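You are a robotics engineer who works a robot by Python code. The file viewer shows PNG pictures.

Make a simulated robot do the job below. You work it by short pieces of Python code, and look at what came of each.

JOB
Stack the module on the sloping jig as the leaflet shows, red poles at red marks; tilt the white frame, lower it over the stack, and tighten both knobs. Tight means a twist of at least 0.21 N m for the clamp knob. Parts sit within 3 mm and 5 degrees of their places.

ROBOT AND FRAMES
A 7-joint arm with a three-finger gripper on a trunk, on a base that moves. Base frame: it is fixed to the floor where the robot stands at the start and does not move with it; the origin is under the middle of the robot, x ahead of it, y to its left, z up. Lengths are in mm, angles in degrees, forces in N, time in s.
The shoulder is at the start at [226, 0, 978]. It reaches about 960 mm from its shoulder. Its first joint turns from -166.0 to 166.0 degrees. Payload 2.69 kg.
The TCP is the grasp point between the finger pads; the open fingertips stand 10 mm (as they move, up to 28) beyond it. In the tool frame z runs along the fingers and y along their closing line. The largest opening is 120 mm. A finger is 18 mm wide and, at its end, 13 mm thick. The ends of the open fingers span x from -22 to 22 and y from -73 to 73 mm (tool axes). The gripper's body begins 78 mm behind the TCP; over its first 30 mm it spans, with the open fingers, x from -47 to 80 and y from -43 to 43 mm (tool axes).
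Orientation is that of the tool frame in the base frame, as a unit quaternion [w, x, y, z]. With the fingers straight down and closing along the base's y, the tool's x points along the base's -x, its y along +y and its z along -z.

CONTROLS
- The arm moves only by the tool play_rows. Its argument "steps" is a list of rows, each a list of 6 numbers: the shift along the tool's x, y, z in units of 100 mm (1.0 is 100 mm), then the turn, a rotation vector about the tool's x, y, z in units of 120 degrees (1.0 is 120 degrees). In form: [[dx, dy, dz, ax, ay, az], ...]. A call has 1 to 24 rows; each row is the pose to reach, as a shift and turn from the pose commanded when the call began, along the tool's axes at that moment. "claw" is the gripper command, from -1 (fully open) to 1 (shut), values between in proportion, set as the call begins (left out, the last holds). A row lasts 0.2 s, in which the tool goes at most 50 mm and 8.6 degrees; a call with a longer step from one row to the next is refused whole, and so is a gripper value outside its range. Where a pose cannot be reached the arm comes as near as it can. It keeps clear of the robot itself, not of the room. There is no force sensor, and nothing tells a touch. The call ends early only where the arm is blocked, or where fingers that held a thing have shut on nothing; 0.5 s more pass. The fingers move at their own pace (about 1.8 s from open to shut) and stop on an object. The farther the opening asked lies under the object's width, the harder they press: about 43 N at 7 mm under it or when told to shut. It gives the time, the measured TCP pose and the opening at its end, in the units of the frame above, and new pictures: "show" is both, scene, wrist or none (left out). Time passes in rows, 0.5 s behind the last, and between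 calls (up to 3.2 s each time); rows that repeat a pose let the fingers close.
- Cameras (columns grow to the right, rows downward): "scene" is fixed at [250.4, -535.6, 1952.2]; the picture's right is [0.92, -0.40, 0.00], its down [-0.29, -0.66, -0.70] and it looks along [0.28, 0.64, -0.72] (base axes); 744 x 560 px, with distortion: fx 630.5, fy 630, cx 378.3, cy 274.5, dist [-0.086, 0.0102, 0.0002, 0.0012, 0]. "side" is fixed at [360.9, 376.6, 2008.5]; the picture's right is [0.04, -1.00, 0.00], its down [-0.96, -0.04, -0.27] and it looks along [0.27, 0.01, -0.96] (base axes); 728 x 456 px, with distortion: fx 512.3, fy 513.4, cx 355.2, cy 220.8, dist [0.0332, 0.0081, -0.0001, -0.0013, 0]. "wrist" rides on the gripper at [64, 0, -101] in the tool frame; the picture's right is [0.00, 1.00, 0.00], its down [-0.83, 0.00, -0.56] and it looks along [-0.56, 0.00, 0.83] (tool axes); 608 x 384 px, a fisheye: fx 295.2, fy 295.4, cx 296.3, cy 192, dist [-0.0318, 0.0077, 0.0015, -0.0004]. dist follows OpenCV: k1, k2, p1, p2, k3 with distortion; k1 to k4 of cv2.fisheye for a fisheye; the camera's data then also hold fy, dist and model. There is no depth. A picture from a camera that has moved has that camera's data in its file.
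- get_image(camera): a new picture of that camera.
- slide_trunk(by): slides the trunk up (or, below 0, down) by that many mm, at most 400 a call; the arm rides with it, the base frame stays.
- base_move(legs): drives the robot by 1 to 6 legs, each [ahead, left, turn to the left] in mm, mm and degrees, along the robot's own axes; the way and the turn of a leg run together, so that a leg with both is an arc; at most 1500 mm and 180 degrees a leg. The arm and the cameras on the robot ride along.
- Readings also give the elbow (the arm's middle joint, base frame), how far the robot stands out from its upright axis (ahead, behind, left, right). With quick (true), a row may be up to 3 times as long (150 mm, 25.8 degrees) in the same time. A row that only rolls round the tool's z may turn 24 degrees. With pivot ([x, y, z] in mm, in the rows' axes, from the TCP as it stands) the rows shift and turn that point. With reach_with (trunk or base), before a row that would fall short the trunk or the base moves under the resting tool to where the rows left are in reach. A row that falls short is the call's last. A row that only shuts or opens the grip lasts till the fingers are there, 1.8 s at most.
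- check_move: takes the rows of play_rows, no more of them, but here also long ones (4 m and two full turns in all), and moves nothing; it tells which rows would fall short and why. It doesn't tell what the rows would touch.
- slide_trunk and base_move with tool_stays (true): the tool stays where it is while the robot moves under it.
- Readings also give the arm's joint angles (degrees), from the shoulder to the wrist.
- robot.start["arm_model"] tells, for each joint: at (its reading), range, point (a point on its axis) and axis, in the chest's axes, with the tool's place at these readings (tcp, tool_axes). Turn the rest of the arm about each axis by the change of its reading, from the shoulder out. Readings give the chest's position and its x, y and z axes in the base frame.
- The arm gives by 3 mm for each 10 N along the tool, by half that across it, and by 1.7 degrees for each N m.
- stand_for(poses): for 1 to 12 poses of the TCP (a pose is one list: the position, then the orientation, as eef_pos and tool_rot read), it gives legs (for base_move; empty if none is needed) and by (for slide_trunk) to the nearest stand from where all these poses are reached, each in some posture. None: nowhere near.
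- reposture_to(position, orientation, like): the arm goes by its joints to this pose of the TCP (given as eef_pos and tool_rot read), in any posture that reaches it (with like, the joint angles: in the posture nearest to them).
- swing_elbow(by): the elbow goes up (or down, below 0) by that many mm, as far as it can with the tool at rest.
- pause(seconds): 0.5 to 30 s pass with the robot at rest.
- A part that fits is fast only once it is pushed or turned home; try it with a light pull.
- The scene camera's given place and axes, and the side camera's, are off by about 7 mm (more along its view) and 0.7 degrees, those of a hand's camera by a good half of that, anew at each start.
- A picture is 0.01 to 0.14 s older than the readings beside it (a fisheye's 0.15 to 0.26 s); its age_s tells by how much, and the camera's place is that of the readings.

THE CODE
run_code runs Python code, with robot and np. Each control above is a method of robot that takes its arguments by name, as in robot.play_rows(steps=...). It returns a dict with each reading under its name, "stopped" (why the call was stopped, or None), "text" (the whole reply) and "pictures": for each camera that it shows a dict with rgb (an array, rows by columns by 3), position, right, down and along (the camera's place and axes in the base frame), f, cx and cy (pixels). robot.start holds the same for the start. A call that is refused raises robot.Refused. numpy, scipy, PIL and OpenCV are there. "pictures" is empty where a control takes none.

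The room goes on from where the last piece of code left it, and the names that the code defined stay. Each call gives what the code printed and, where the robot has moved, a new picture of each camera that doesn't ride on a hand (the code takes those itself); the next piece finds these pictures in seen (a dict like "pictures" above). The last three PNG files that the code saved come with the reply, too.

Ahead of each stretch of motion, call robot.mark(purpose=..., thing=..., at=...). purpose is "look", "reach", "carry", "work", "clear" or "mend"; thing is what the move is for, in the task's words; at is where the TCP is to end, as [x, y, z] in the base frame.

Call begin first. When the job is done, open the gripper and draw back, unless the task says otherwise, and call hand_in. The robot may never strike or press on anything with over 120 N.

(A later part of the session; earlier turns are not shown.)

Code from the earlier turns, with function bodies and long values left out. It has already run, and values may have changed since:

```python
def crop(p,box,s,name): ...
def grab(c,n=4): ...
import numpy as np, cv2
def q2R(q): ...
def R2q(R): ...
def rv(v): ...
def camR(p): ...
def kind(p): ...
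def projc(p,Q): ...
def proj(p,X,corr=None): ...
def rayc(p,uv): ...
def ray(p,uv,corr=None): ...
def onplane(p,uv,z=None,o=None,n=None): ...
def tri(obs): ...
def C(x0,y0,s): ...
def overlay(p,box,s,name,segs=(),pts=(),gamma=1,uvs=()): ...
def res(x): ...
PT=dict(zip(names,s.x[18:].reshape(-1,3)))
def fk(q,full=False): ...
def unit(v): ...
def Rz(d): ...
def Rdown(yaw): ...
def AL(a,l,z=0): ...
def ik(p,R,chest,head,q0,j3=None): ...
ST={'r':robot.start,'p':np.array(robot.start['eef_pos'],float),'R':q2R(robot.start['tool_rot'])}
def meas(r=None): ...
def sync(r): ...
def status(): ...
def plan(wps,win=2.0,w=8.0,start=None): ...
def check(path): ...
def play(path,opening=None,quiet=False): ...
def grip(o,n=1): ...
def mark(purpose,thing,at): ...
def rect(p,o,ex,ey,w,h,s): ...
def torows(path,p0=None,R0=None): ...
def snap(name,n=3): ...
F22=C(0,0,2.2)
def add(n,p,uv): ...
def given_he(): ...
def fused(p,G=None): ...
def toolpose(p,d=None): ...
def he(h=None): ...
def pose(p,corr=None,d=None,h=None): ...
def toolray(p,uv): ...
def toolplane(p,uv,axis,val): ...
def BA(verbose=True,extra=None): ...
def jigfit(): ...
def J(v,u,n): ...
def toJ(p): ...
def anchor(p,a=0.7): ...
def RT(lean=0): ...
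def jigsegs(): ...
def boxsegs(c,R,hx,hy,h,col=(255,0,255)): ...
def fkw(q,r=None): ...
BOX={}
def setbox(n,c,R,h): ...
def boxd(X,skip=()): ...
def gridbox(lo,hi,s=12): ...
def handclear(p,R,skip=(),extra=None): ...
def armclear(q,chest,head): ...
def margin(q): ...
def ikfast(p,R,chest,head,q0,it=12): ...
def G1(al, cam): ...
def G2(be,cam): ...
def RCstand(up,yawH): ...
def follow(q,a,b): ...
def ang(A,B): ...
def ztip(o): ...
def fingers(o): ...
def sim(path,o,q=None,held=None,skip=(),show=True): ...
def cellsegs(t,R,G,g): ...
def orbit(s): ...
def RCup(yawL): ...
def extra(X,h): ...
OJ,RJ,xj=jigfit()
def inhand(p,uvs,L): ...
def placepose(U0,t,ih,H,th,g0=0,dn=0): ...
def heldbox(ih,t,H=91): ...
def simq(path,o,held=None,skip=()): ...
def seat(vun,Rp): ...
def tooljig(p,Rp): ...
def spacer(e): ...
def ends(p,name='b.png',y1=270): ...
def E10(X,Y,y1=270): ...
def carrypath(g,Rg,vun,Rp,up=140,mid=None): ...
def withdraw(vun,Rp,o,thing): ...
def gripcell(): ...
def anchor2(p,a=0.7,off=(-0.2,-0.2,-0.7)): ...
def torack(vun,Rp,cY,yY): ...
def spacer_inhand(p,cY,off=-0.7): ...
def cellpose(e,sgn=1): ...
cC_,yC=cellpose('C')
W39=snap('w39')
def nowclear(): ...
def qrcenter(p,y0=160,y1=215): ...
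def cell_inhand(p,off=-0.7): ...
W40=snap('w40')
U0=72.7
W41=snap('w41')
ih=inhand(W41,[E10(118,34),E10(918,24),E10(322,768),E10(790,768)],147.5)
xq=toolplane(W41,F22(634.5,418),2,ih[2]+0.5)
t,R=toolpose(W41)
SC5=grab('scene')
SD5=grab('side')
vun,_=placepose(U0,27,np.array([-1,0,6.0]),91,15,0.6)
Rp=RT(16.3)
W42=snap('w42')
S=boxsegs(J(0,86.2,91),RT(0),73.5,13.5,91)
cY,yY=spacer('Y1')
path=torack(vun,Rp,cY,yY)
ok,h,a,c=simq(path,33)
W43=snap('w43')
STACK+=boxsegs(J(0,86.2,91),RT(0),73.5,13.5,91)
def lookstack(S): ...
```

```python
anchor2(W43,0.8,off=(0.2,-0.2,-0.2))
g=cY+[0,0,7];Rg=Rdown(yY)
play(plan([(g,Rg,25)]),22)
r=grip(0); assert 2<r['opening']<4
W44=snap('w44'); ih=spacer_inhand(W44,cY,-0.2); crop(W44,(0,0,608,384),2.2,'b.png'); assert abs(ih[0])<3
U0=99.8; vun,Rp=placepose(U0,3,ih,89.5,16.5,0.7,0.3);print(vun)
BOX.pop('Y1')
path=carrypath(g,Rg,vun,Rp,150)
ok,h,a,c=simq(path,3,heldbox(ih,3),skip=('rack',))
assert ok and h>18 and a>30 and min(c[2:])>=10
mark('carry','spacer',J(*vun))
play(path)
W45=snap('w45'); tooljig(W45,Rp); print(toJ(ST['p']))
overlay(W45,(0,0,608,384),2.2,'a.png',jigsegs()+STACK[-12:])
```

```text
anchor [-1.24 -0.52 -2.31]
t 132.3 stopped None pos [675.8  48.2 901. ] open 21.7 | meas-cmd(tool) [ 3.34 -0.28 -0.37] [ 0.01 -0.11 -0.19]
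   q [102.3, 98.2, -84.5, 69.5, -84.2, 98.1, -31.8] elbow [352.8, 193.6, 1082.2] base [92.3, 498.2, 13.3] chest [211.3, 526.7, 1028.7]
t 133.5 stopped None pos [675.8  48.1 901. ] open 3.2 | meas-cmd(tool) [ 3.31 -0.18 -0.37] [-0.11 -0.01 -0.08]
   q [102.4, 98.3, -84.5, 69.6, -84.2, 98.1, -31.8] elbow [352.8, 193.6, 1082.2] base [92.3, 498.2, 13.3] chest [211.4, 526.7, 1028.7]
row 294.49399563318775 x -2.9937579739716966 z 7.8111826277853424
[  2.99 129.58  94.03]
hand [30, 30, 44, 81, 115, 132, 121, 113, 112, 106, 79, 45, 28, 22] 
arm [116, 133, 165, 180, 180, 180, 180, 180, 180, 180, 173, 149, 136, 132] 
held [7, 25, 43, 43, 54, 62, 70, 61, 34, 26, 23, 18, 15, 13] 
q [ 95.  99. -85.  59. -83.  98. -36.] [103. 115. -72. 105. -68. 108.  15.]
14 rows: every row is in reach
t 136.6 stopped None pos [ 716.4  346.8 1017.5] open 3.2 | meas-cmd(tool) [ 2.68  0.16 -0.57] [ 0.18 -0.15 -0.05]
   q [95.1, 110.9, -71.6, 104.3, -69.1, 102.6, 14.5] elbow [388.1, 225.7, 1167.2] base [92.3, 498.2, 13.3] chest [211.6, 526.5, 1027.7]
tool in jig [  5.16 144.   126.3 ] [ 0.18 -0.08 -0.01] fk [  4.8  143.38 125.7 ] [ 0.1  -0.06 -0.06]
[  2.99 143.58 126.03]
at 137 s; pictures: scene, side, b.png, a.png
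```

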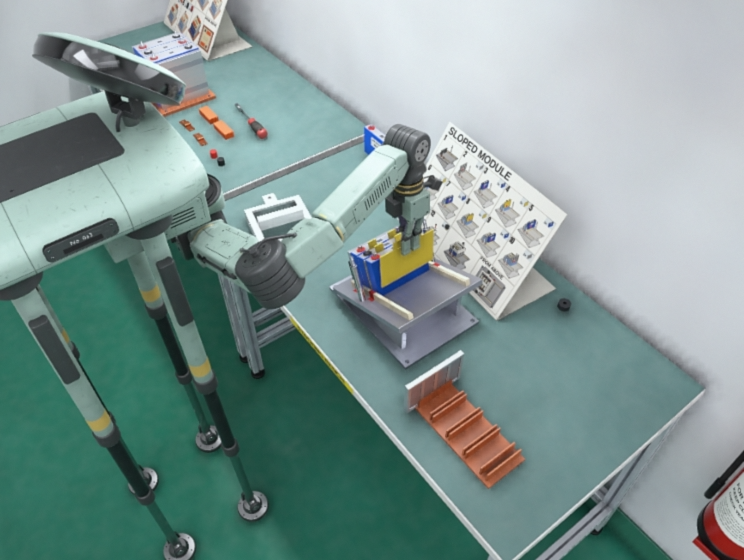

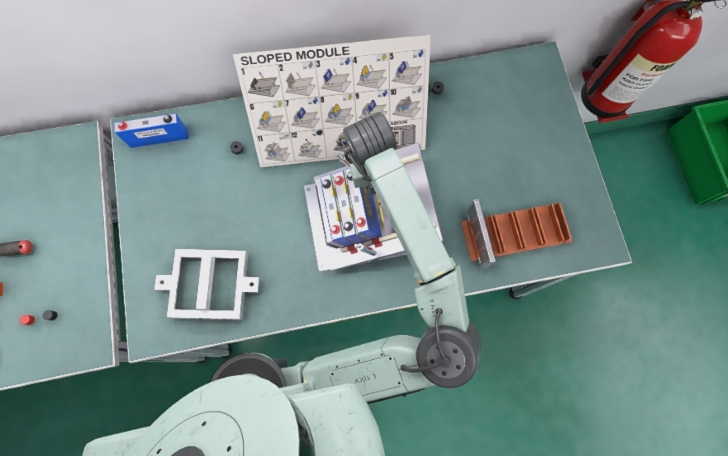

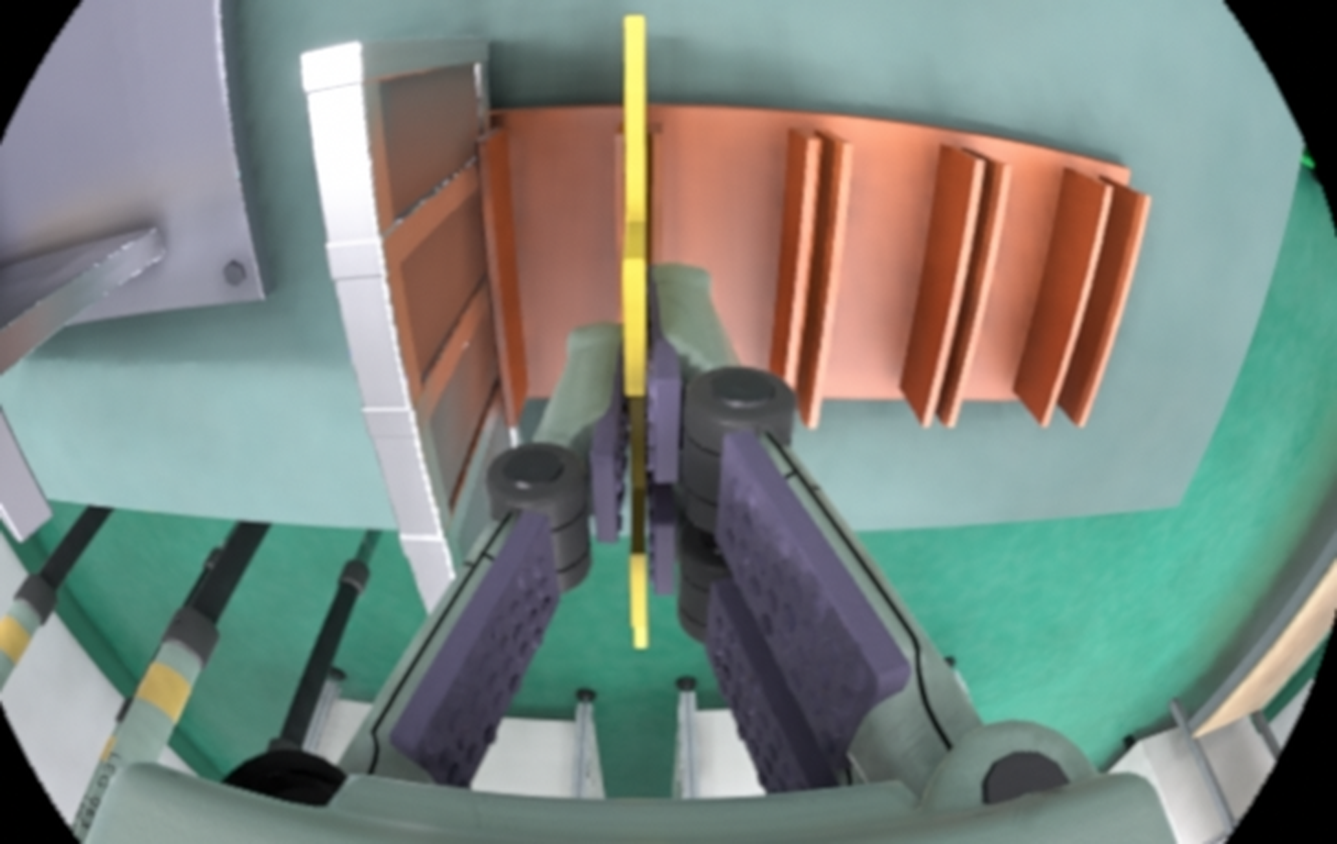

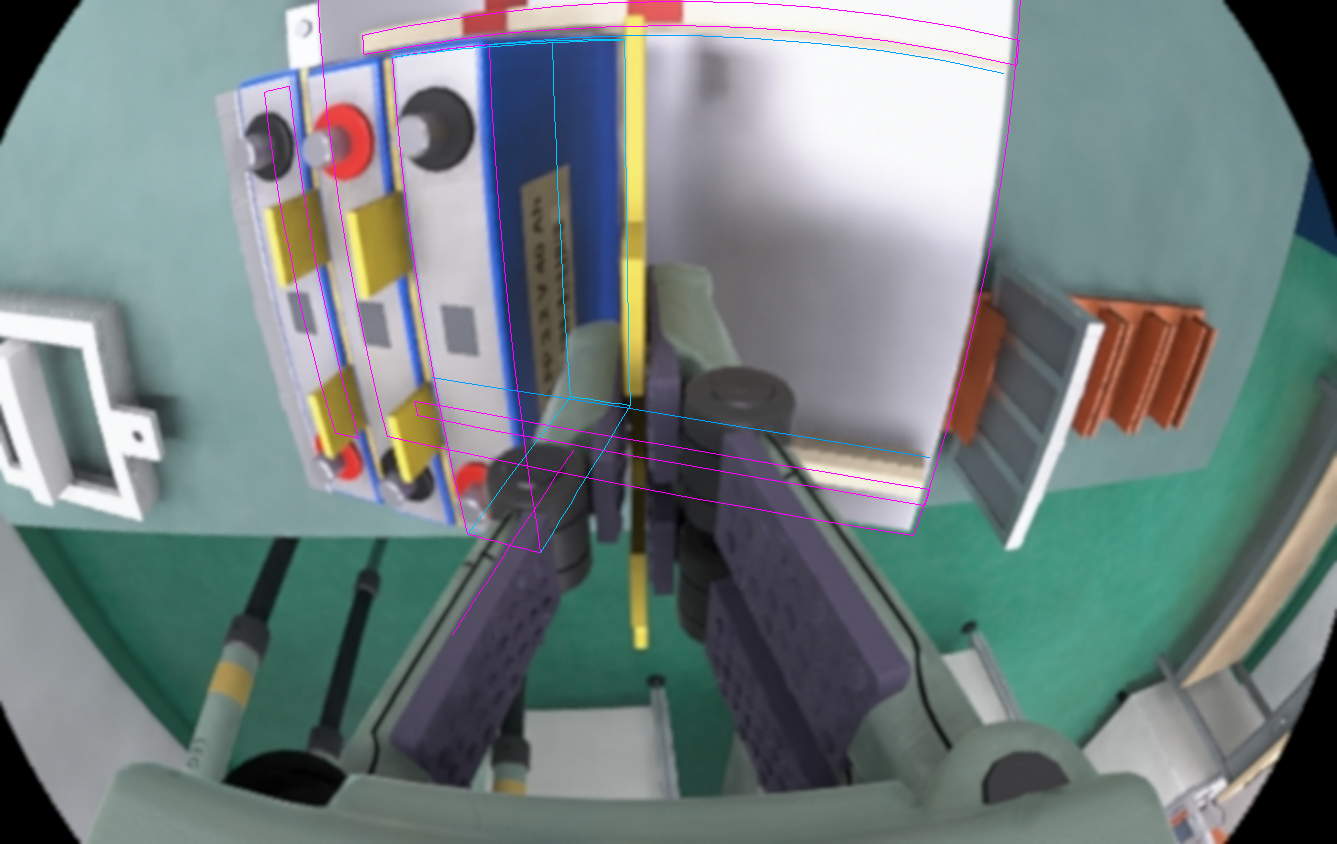

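```python
ih=inhand(W44,[F22(624,15.5),F22(645,15.5),(288,294.5),(294,294.5)],146.8); ih[1]=0; print(ih)
vun,Rp=placepose(U0,3,ih,89.5,16.5,0.4,0.3);print(vun)
anchor2(W45,0.75,off=(0.2,-0.2,-0.2))
seat(vun,Rp)
W46=snap('w46'); tooljig(W46,Rp); print(vun)
e=toJ((toolpose(W46)[0]+fkw(W46['q'])[0])/2)-vun; assert np.abs(e).max()<3, e
withdraw(vun,Rp,13,'spacer')
STACK+=boxsegs(J(0,101.2,89.5),RT(0),73.5,1.5,89.5); setbox('stack',J(0,51.4,55),RJ,[74,51.4,55])
W47=snap('w47'); overlay(W47,(0,0,608,384),2.2,'a.png',STACK[-12:])
cC_=onplane(W39,F22(1084,199),889.4)*0.5+onplane(W40,F22(1236,281),889.4)*0.5; print(cC_)
path=plan([(J(0,125,180),Rdown(20),30),(AL(800,400,1055),Rdown(55),48),(cC_+AL(-40,-25,115),Rdown(yC-5),48),(cC_+[0,0,75],Rdown(yC),30)])
ok,h,a,c=simq(path+plan([(cC_+[0,0,7],Rdown(yC),25)],start=path[-1]),52)
```

```text
[[ 71.2   -1.6    7.23]
 [ 71.16   1.6    7.23]
 [-75.62  -1.97   7.23]
 [-75.61   1.55   7.23]]
[-2.22  0.    7.23]
[  2.22 129.11  93.47]
anchor [2.41 0.18 0.51]
t 138.2 stopped None pos [711.2 345.8 982.5] open 3.2 | meas-cmd(tool) [-1.84  2.4  -1.5 ] [ 0.18 -0.15 -0.05]
   q [96.1, 108.4, -74.2, 108.1, -71.7, 99.8, 15.8] elbow [383.5, 218.0, 1152.0] base [92.3, 498.2, 13.3] chest [211.6, 526.5, 1027.7]
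tool in jig [  0.28 129.8   93.92] [ 0.15 -0.12 -0.03] fk [  1.62 129.95  92.9 ] [ 0.08 -0.08 -0.08]
[  2.22 129.11  93.47]
t 138.8 stopped None pos [711.  346.  982.4] open 12.9 | meas-cmd(tool) [-1.99  2.15 -1.42] [ 0.05 -0.05 -0.04]
   q [96.2, 108.4, -74.2, 108.2, -71.7, 99.7, 15.9] elbow [381.6, 217.0, 1149.4] base [92.3, 498.2, 13.3] chest [211.6, 526.5, 1027.8]
t 140.2 stopped None pos [ 708.2  359.9 1023.2] open 12.9 | meas-cmd(tool) [-1.57 -1.24 -1.33] [ 0.05 -0.05 -0.04]
   q [95.2, 111.6, -70.5, 105.9, -67.7, 102.7, 16.4] elbow [386.7, 228.7, 1172.2] base [92.3, 498.2, 13.3] chest [211.5, 526.5, 1027.7]
[901.19 895.64 889.4 ]
hand [15, 35, 43, 48, 61, 74, 87, 106, 133, 132, 119, 118, 95, 81, 70, 53, 42, 37, 31, 17, 10, 10, 10] 
arm [141, 157, 171, 179, 179, 179, 165, 147, 131, 120, 118, 125, 135, 145, 157, 160, 157, 156, 155, 140, 117, 101, 95] 
held [] 
q [  1. 100. -91.  35. -82.  96. -55.] [ 95. 113. -63. 111. -58. 106.  16.]
23 rows: every row is in reach
at 140 s; pictures: scene, side, a.png
```

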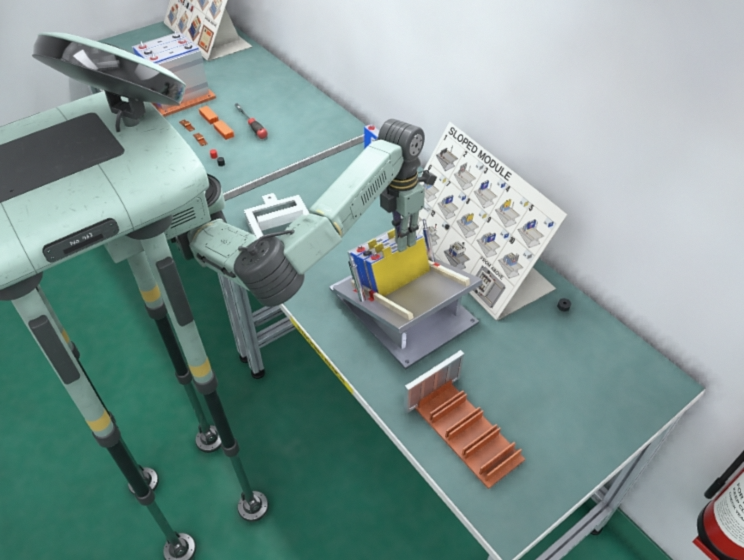

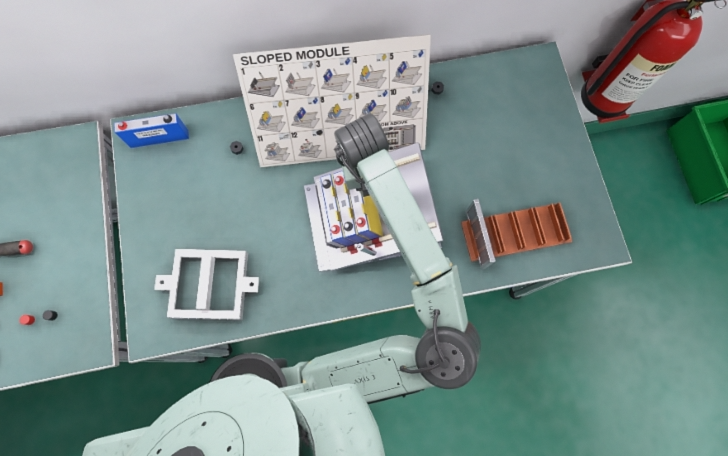

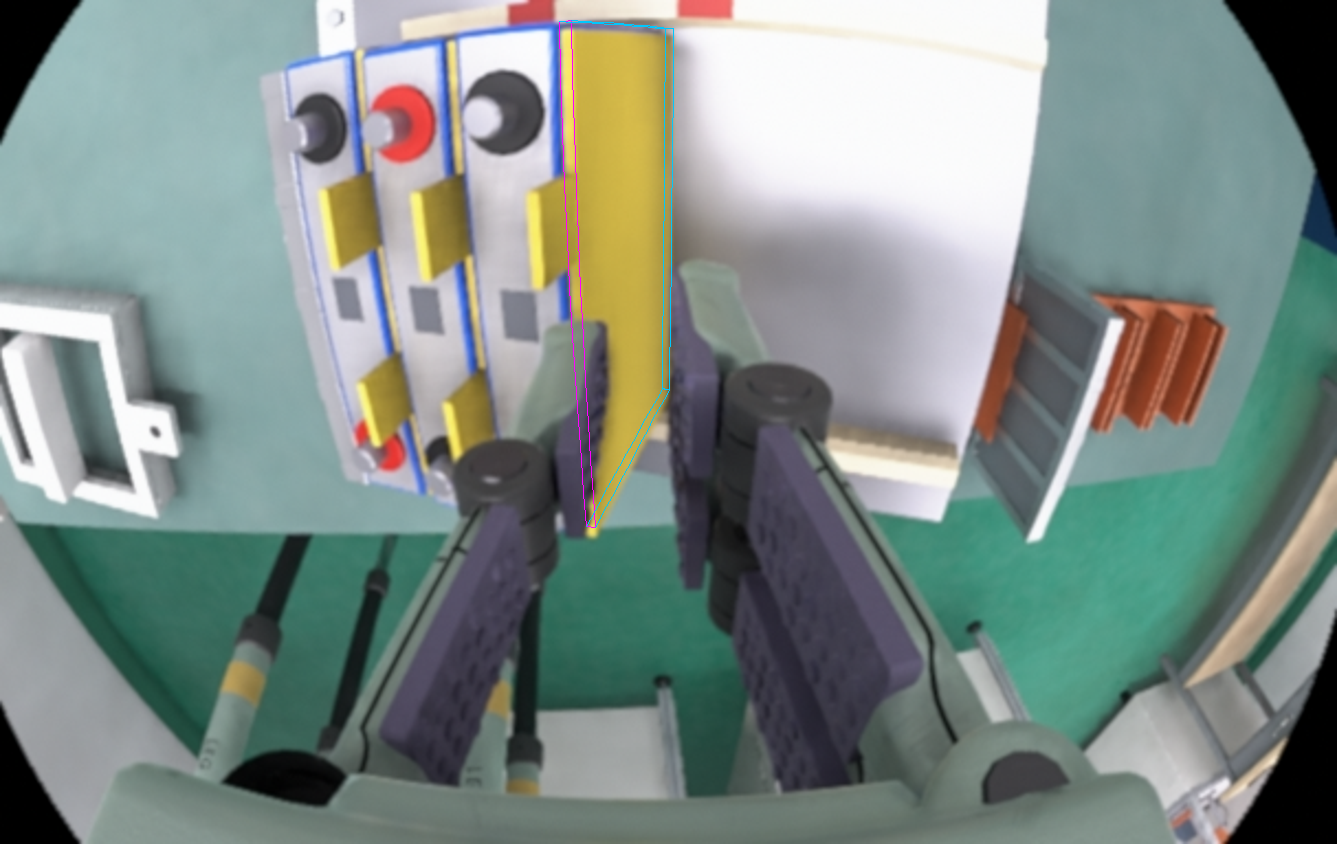

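```python
mark('reach','cell',cC_+[0,0,7])
play(path,52)
W48=snap('w48'); overlay(W48,(0,0,608,384),2.2,'a.png',boxsegs(cC_,Rdown(yC),73.7,13.5,91)); print(nowclear())
lookstack(STACK[-12:])
```

```text
t 144.2 stopped None pos [902.4 897.1 964.7] open 51.9 | meas-cmd(tool) [ 1.14  1.51 -0.3 ] [ 0.25 -0.05 -0.26]
   q [0.1, 105.3, -91.5, 33.0, -80.3, 102.1, -56.4] elbow [637.8, 666.5, 1119.4] base [92.3, 498.1, 13.3] chest [211.5, 526.4, 1027.8]
(157, 'F')
at 144 s; pictures: scene, side, a.png, b.png, c.png
```

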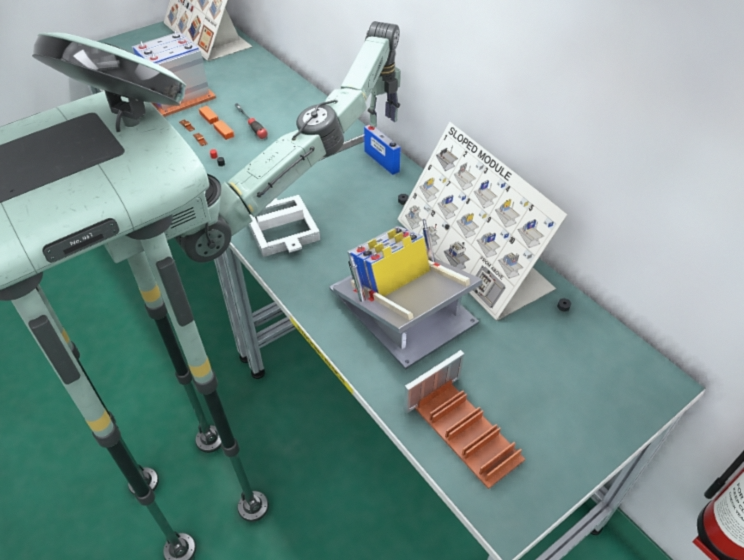

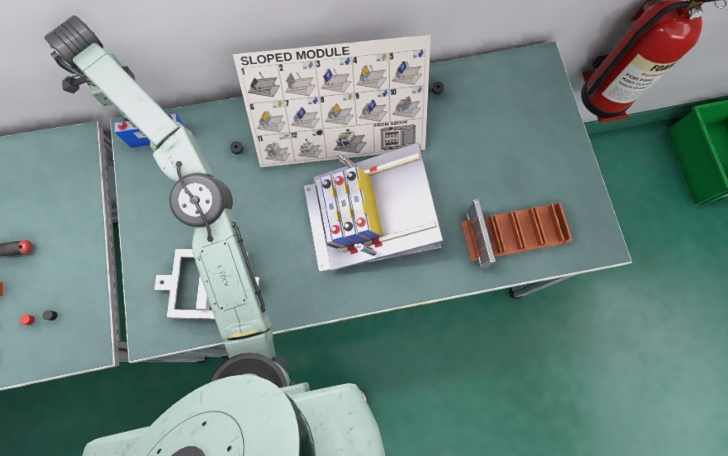

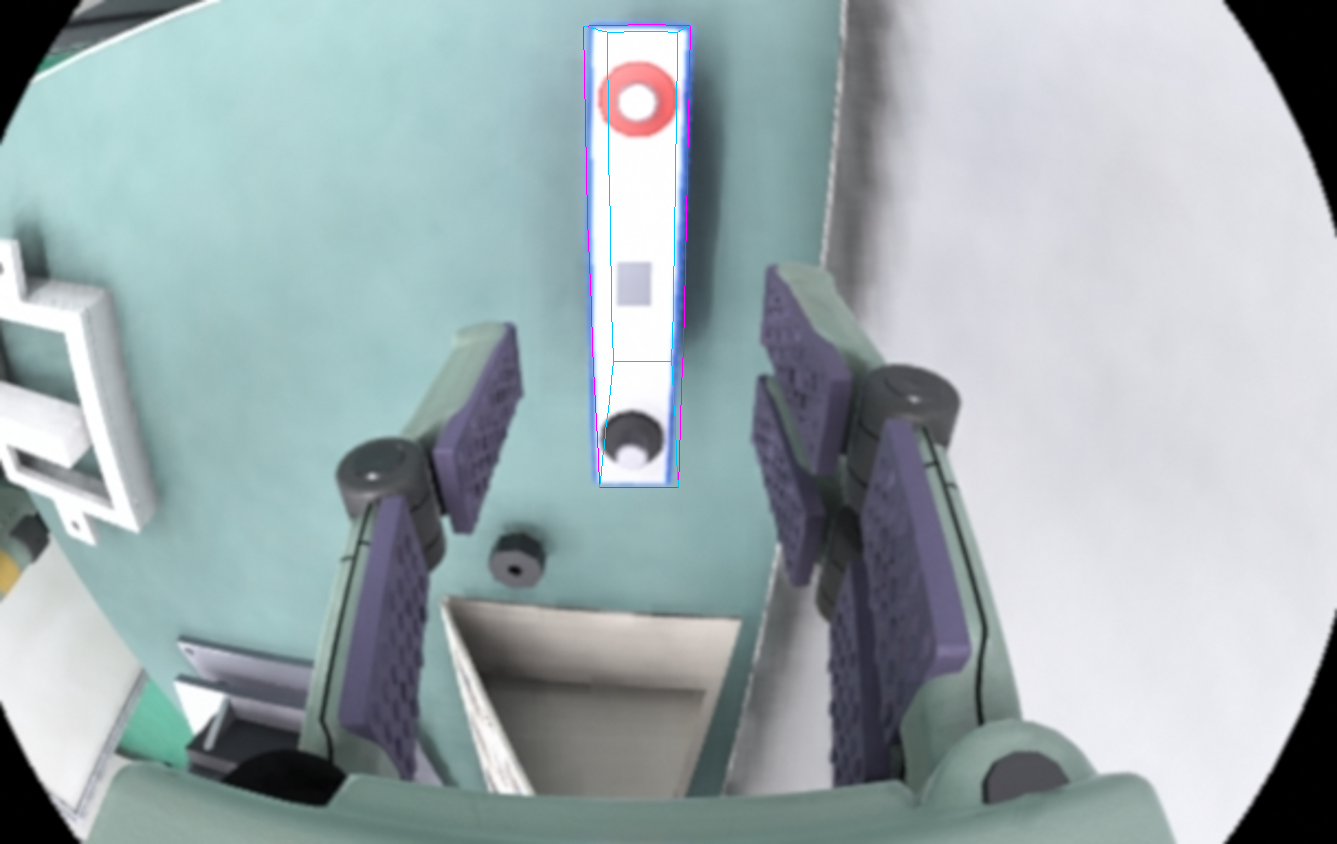

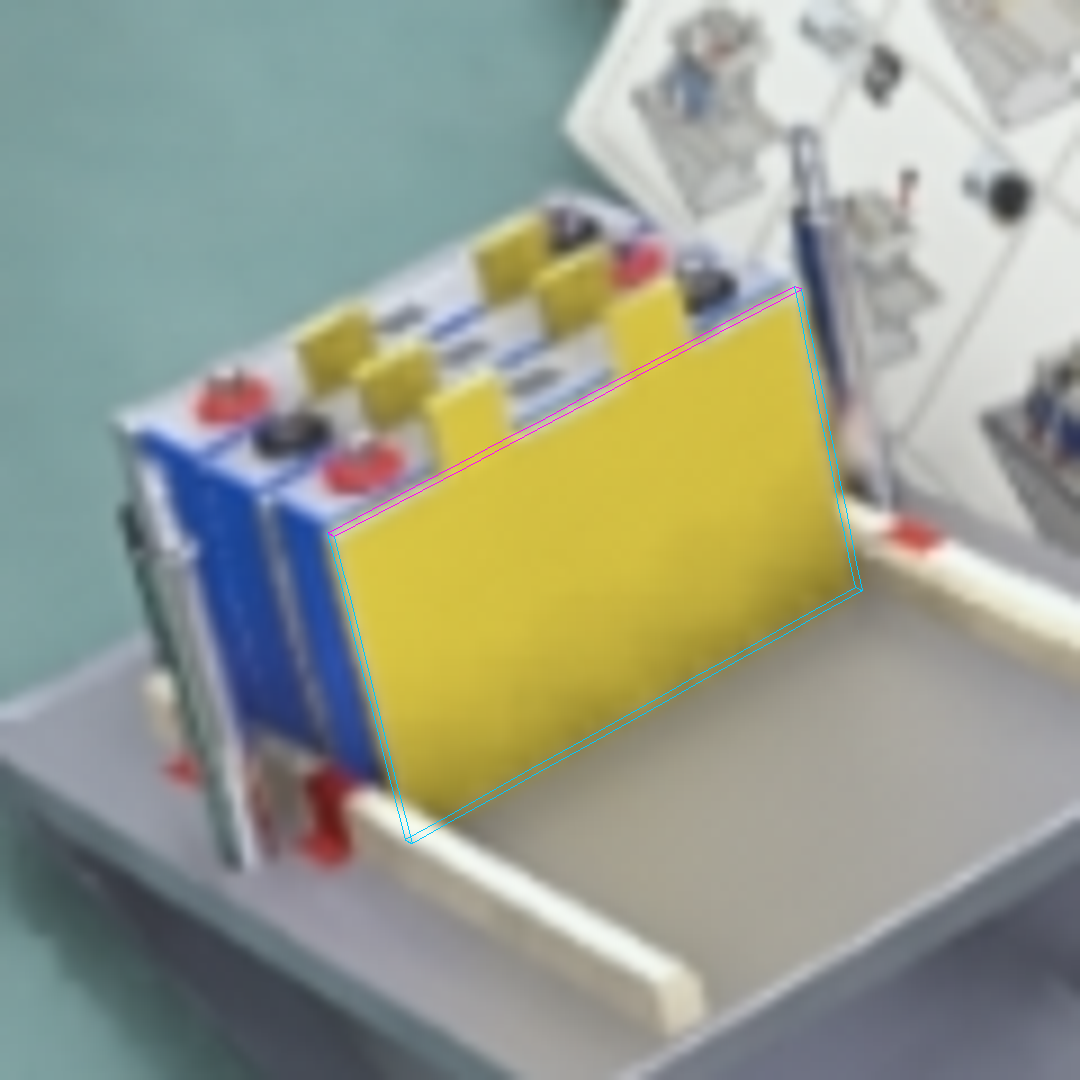

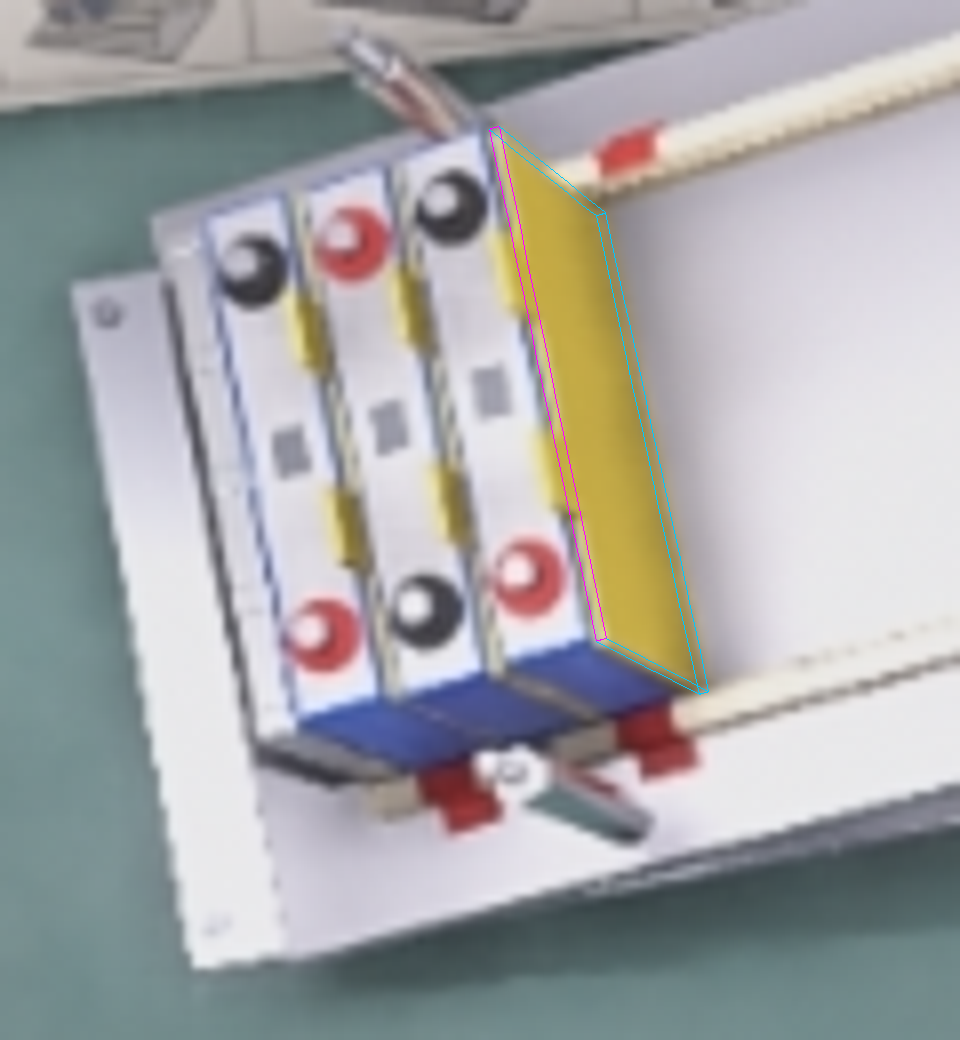

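```python
cC_=onplane(W48,F22(634,284),889.4); ab=onplane(W48,[F22(637.5,99),F22(632,440)],892); d=ab[0]-ab[1]; yC=np.degrees(np.arctan2(d[1],d[0])); print(cC_,ab.mean(0),yC)
anchor(W48,0.7)
g=np.r_[cC_[:2],896.8];Rg=Rdown(yC)
play(plan([(g,Rg,22)]),44)
gripcell()
W49=snap('w49'); overlay(W49,(0,0,608,384),2.2,'a.png'); ends(W49)
```

```text
[900.15 895.81 889.4 ] [900.1  896.28 892.  ] 101.97883890838301
anchor [1.11 2.22 0.67] [-0.19  0.2   0.24]
t 145.7 stopped None pos [899.3 894.4 896.6] open 44.2 | meas-cmd(tool) [-1.21 -1.12  0.2 ] [-0.07 -0.09  0.12]
   q [6.0, 100.4, -92.3, 45.5, -81.2, 95.6, -48.8] elbow [655.9, 630.4, 1091.3] base [92.3, 498.2, 13.3] chest [211.7, 526.5, 1027.7]
t 146.5 stopped None pos [899.5 894.6 896.9] open 27.1 | meas-cmd(tool) [-1.05 -0.89 -0.1 ] [-0.07 -0.09  0.05]
   q [6.0, 100.4, -92.3, 45.4, -81.2, 95.6, -48.9] elbow [655.9, 630.4, 1091.3] base [92.3, 498.2, 13.3] chest [211.6, 526.5, 1027.8]
t 147.3 stopped None pos [899.6 894.6 896.9] open 27.1 | meas-cmd(tool) [-1.07 -0.79 -0.1 ] [ 0.    0.   -0.04]
   q [6.0, 100.4, -92.3, 45.3, -81.2, 95.6, -49.1] elbow [655.9, 630.4, 1091.3] base [92.3, 498.2, 13.3] chest [211.6, 526.5, 1027.7]
at 147 s; pictures: scene, side, a.png, b.png
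```

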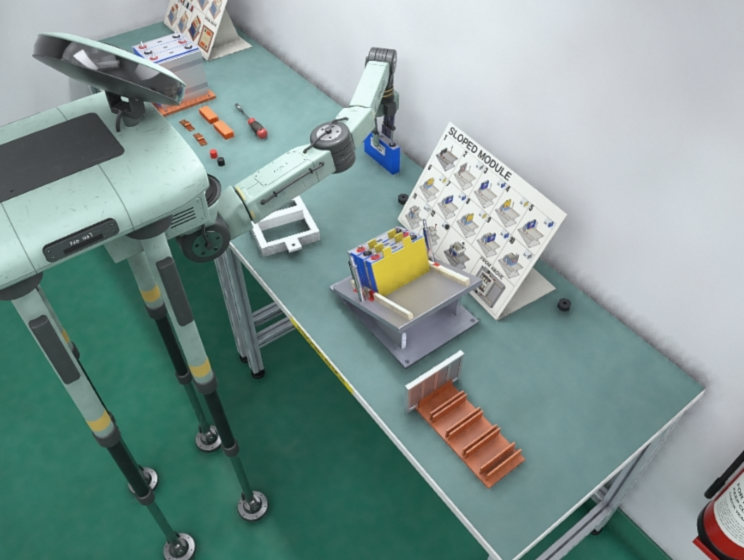

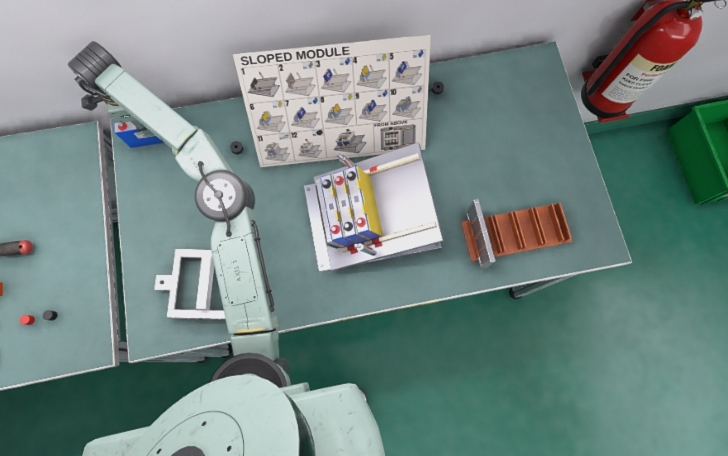

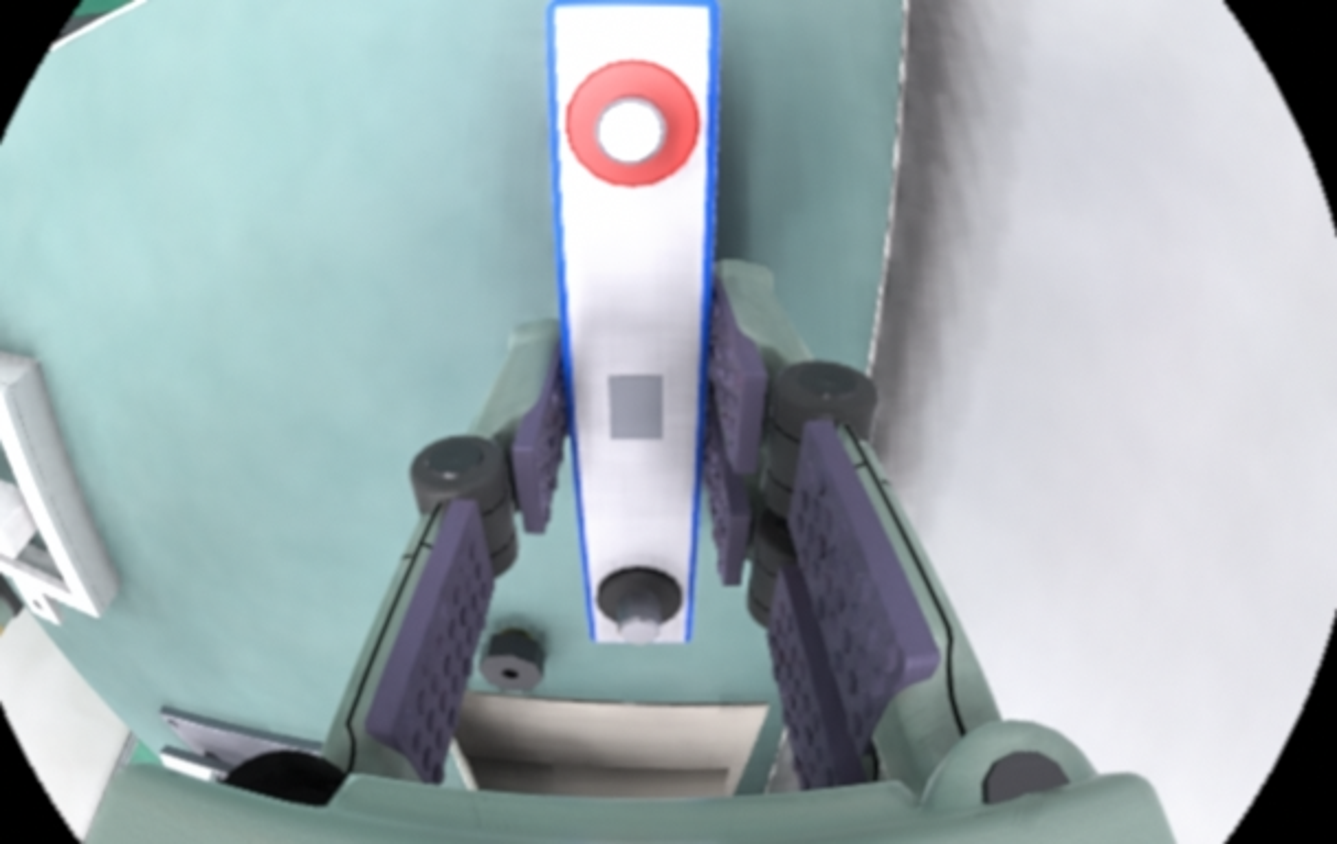

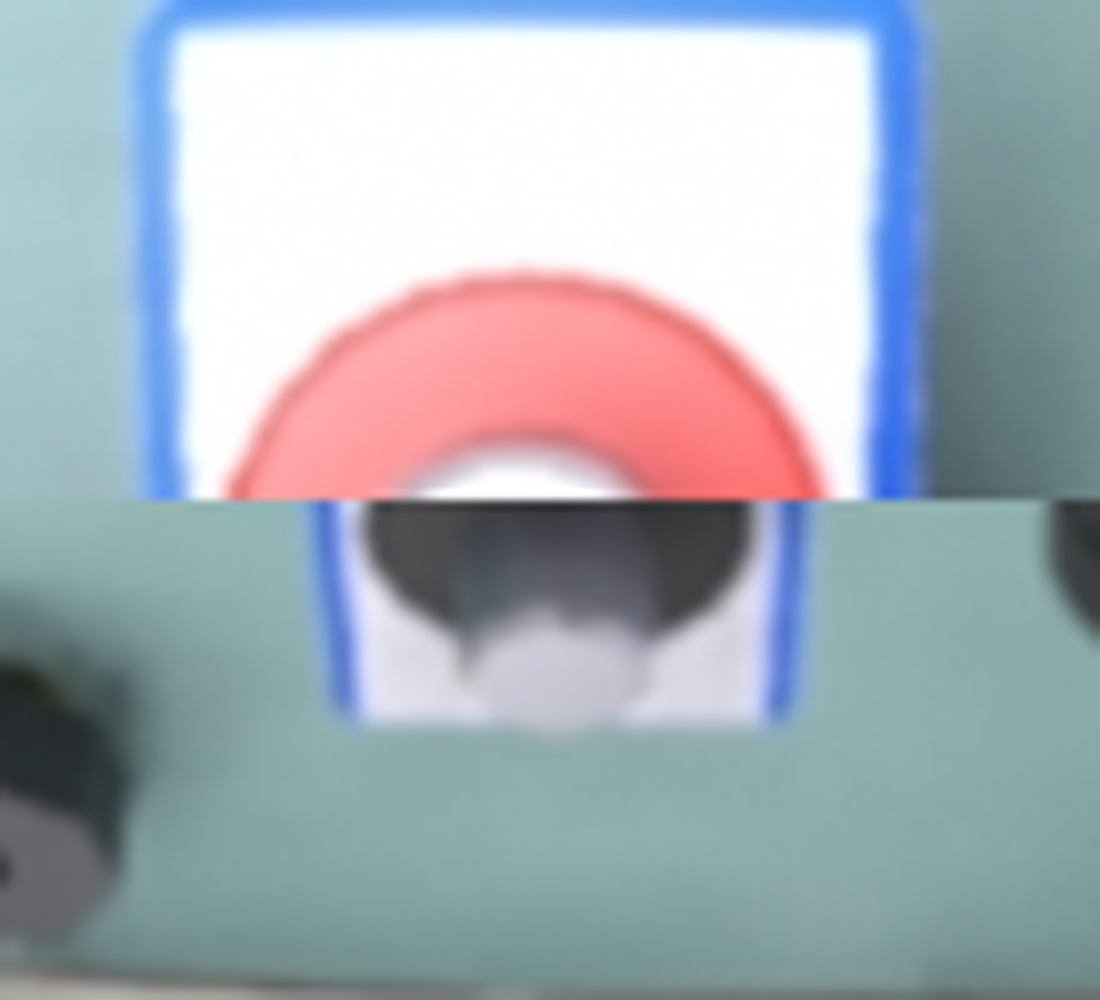

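```python
ih=inhand(W49,[E10(130,-15),E10(922,-20),E10(330,730),E10(795,730)],147.5); xq=toolplane(W49,F22(636,407),2,ih[2]+0.5); print(ih,xq); ih=np.array([xq[0],0,ih[2]+0.8])
U0=102.8; vun,Rp=placepose(U0,27,ih,91,15,0.3);print(vun)
BOX.pop('C')
path=plan([(g+[0,0,35],Rg,22),(g+AL(-110,-40,110),Rdown(yC-12),45),(AL(800,400,1110),Rdown(40),48),(J(0,175,212),Rdown(13),48),(J(*(vun+[0,30,62])),RT(18),35),(J(*(vun+[0,14,32])),Rp,22)])
ok,h,a,c=simq(path,27,heldbox(ih,27))
assert ok and h>18 and a>30 and min(c[2:])>=10
mark('carry','cell',J(*vun))
play(path)
W50=snap('w50'); tooljig(W50,Rp); print(toJ(ST['p']),nowclear())
overlay(W50,(0,0,608,384),2.2,'a.png',jigsegs()+STACK[-12:])
t,R=toolpose(W50); S=boxsegs(t+R@ih,R,73.7,13.5,91)
overlay(grab('scene'),(355,210,455,300),12,'b.png',S)
```

```text
[[ 74.88 -13.5    6.4 ]
 [ 74.68  12.93   6.4 ]
 [-72.76 -13.8    6.4 ]
 [-72.68  13.13   6.4 ]]
[ 1.03 -0.31  6.4 ] [ 0.49 -0.36  6.9 ]
[ -0.49 141.56  98.35]
hand [74, 90, 113, 136, 160, 175, 161, 158, 166, 170, 153, 142, 131, 114, 98, 93, 83, 59, 36, 23, 20] 
arm [148, 151, 152, 142, 141, 141, 136, 131, 132, 138, 150, 165, 178, 179, 179, 179, 179, 179, 163, 146, 140] 
held [4, 20, 42, 66, 90, 110, 121, 135, 142, 116, 93, 76, 63, 48, 33, 23, 16, 24, 21, 16, 14] 
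q [  5. 101. -92.  43. -81.  96. -50.] [ 96. 115. -58. 104. -56. 112.  20.]
21 rows: every row is in reach
t 152.0 stopped None pos [ 710.8  335.5 1022.5] open 27.1 | meas-cmd(tool) [-1.85 -0.06  2.76] [0.02 0.22 0.18]
   q [95.6, 108.6, -69.3, 104.7, -72.1, 105.4, 14.4] elbow [384.4, 220.7, 1158.3] base [92.3, 498.1, 13.3] chest [212.5, 526.8, 1028.0]
tool in jig [ -2.17 155.21 128.17] [0.01 0.22 0.2 ] fk [ -1.26 154.61 125.65] [0.07 0.21 0.14]
[ -0.49 155.56 130.35] (137, 'stack')
at 152 s; pictures: scene, side, a.png, b.png
```

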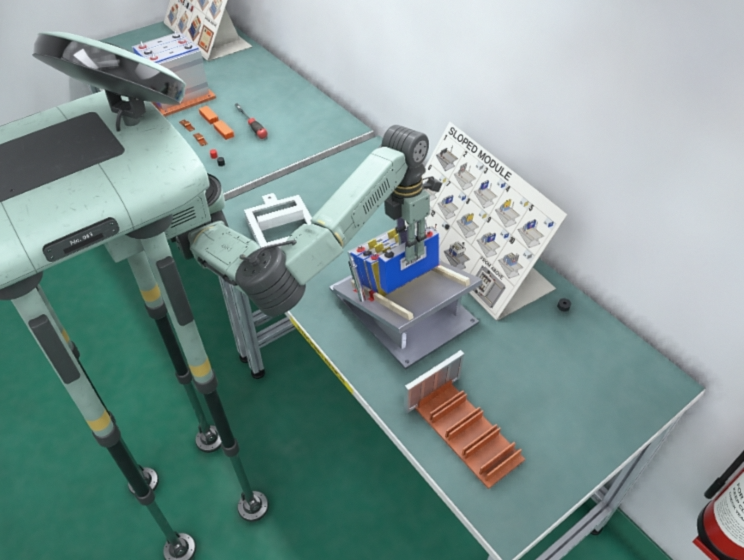

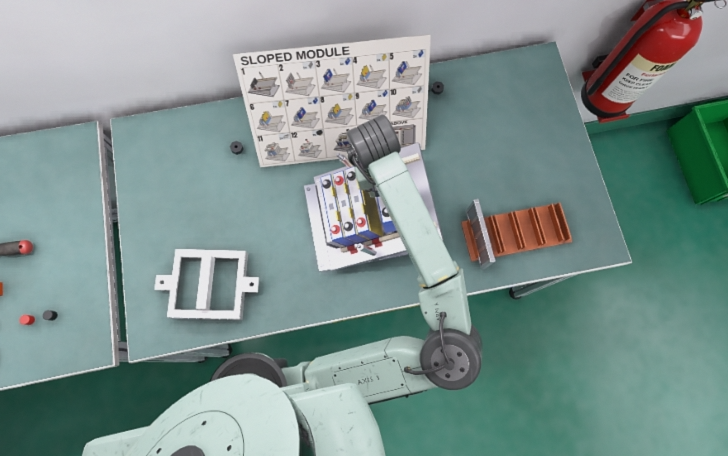

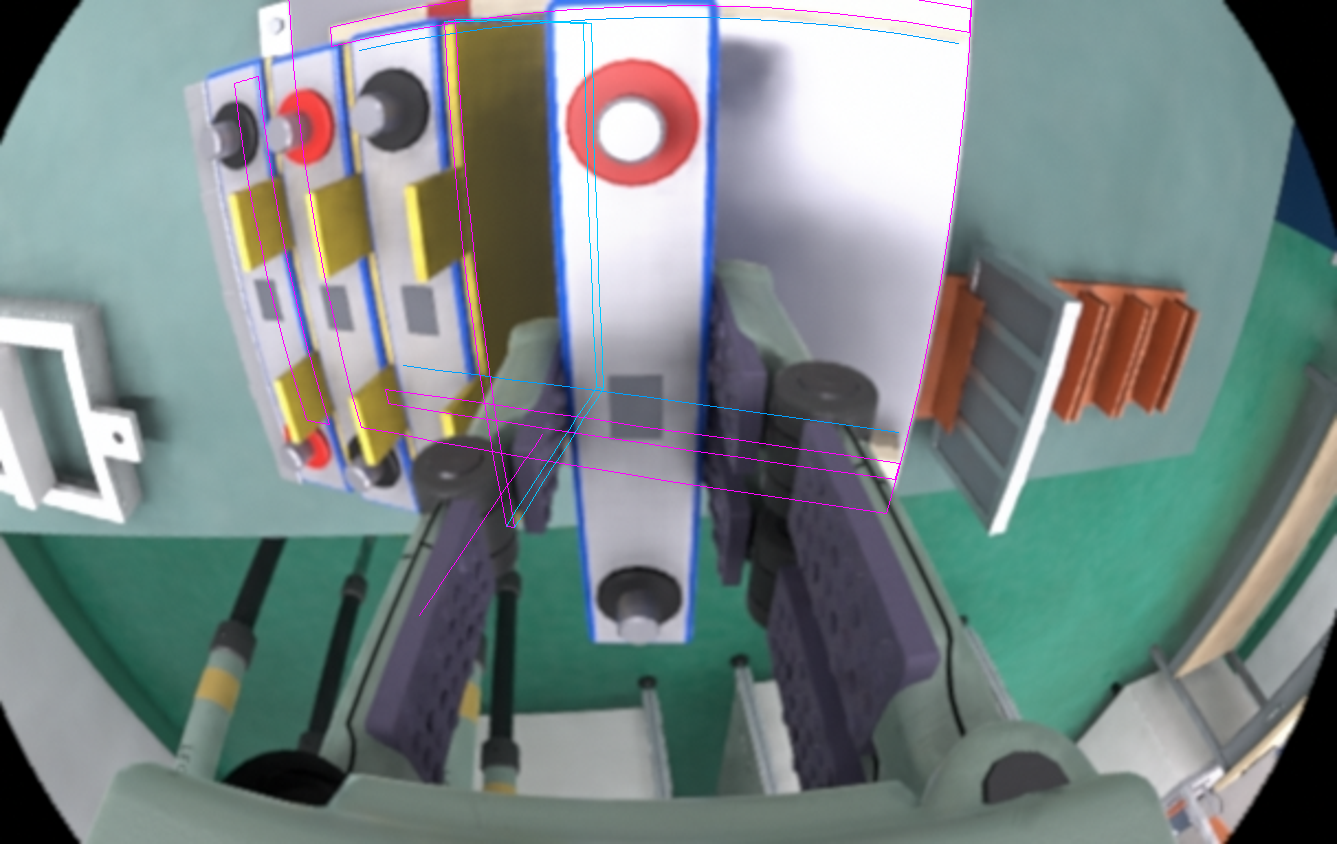

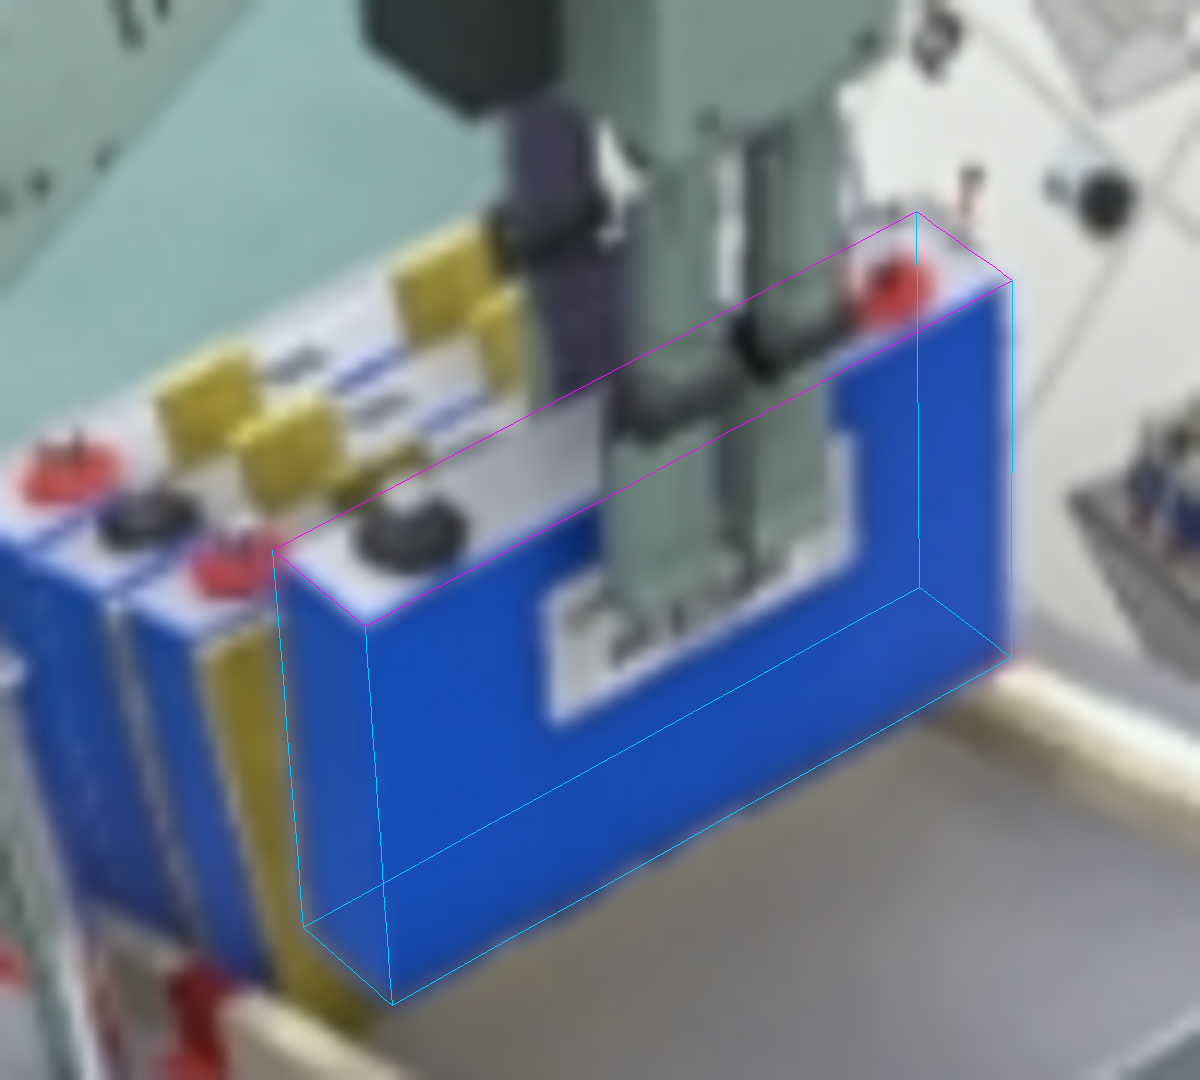

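```python
anchor2(W50,0.65,off=(0.2,-0.2,-0.2)); Rp=RT(15.4)
seat(vun,Rp)
W51=snap('w51'); tooljig(W51,Rp); print(vun)
e=toJ((toolpose(W51)[0]+fkw(W51['q'])[0])/2)-vun; assert np.abs(e).max()<3, e
cE=np.mean([PT['E1'+k] for k in ['_fl','_fr','_nl','_nr']],0); yE=12.85; print(cE)
setbox('stack',J(0,65,55),RJ,[74,65,55])
path=torack(vun,Rp,cE,yE)
ok,h,a,c=simq(path,33); assert ok and a>30
mark('clear','cell',J(*(vun+[0,12,55])))
grip(33)
mark('reach','end plate',cE+[0,0,7])
play(path)
W52=snap('w52'); overlay(W52,(0,0,608,384),2.2,'a.png',boxsegs(cE,Rdown(yE),74,6,91))
STACK+=boxsegs(J(0,116.3,91),RT(0),73.5,13.5,91)
lookstack(STACK[-12:])
```

```text
anchor [-0.6  -1.04 -2.94]
t 153.4 stopped None pos [710.9 337.2 990.5] open 27.1 | meas-cmd(tool) [-1.36  0.78 -0.6 ] [-0.08  0.62 -0.14]
   q [96.3, 106.2, -71.5, 108.1, -74.3, 102.8, 15.6] elbow [382.2, 212.5, 1139.7] base [92.3, 498.1, 13.3] chest [212.6, 526.8, 1028.0]
tool in jig [ -1.62 141.7   99.18] [-0.13  0.56 -0.08] fk [ -1.27 140.61  97.55] [-0.15  0.53 -0.11]
[ -0.49 141.56  98.35]
[661.15  96.13 895.24]
hand [-25, -23, -14, -6, 8, 19, 54, 83, 72, 65, 79, 69, 51, 44] 
arm [95, 100, 108, 120, 136, 149, 161, 179, 179, 179, 179, 179, 166, 160] 
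held [] 
q [ 96. 105. -82.  77. -76. 101. -25.] [107. 111. -69. 108. -69. 107.  16.]
14 rows: every row is in reach
t 154.0 stopped None pos [710.9 338.6 990.6] open 32.8 | meas-cmd(tool) [-1.05 -0.57 -0.83] [ 0.1   0.06 -0.05]
   q [96.1, 106.3, -71.8, 108.0, -74.1, 102.9, 15.7] elbow [385.7, 216.0, 1139.4] base [92.2, 498.2, 13.3] chest [212.1, 527.1, 1028.1]
t 157.2 stopped None pos [658.6  96.2 966.2] open 32.8 | meas-cmd(tool) [-2.47 -0.63  1.04] [ 0.    0.   -0.01]
   q [107.0, 104.8, -81.2, 79.4, -76.8, 101.0, -24.7] elbow [322.9, 202.2, 1122.4] base [92.3, 498.2, 13.3] chest [210.9, 526.1, 1027.3]
at 157 s; pictures: scene, side, a.png, b.png, c.png
```

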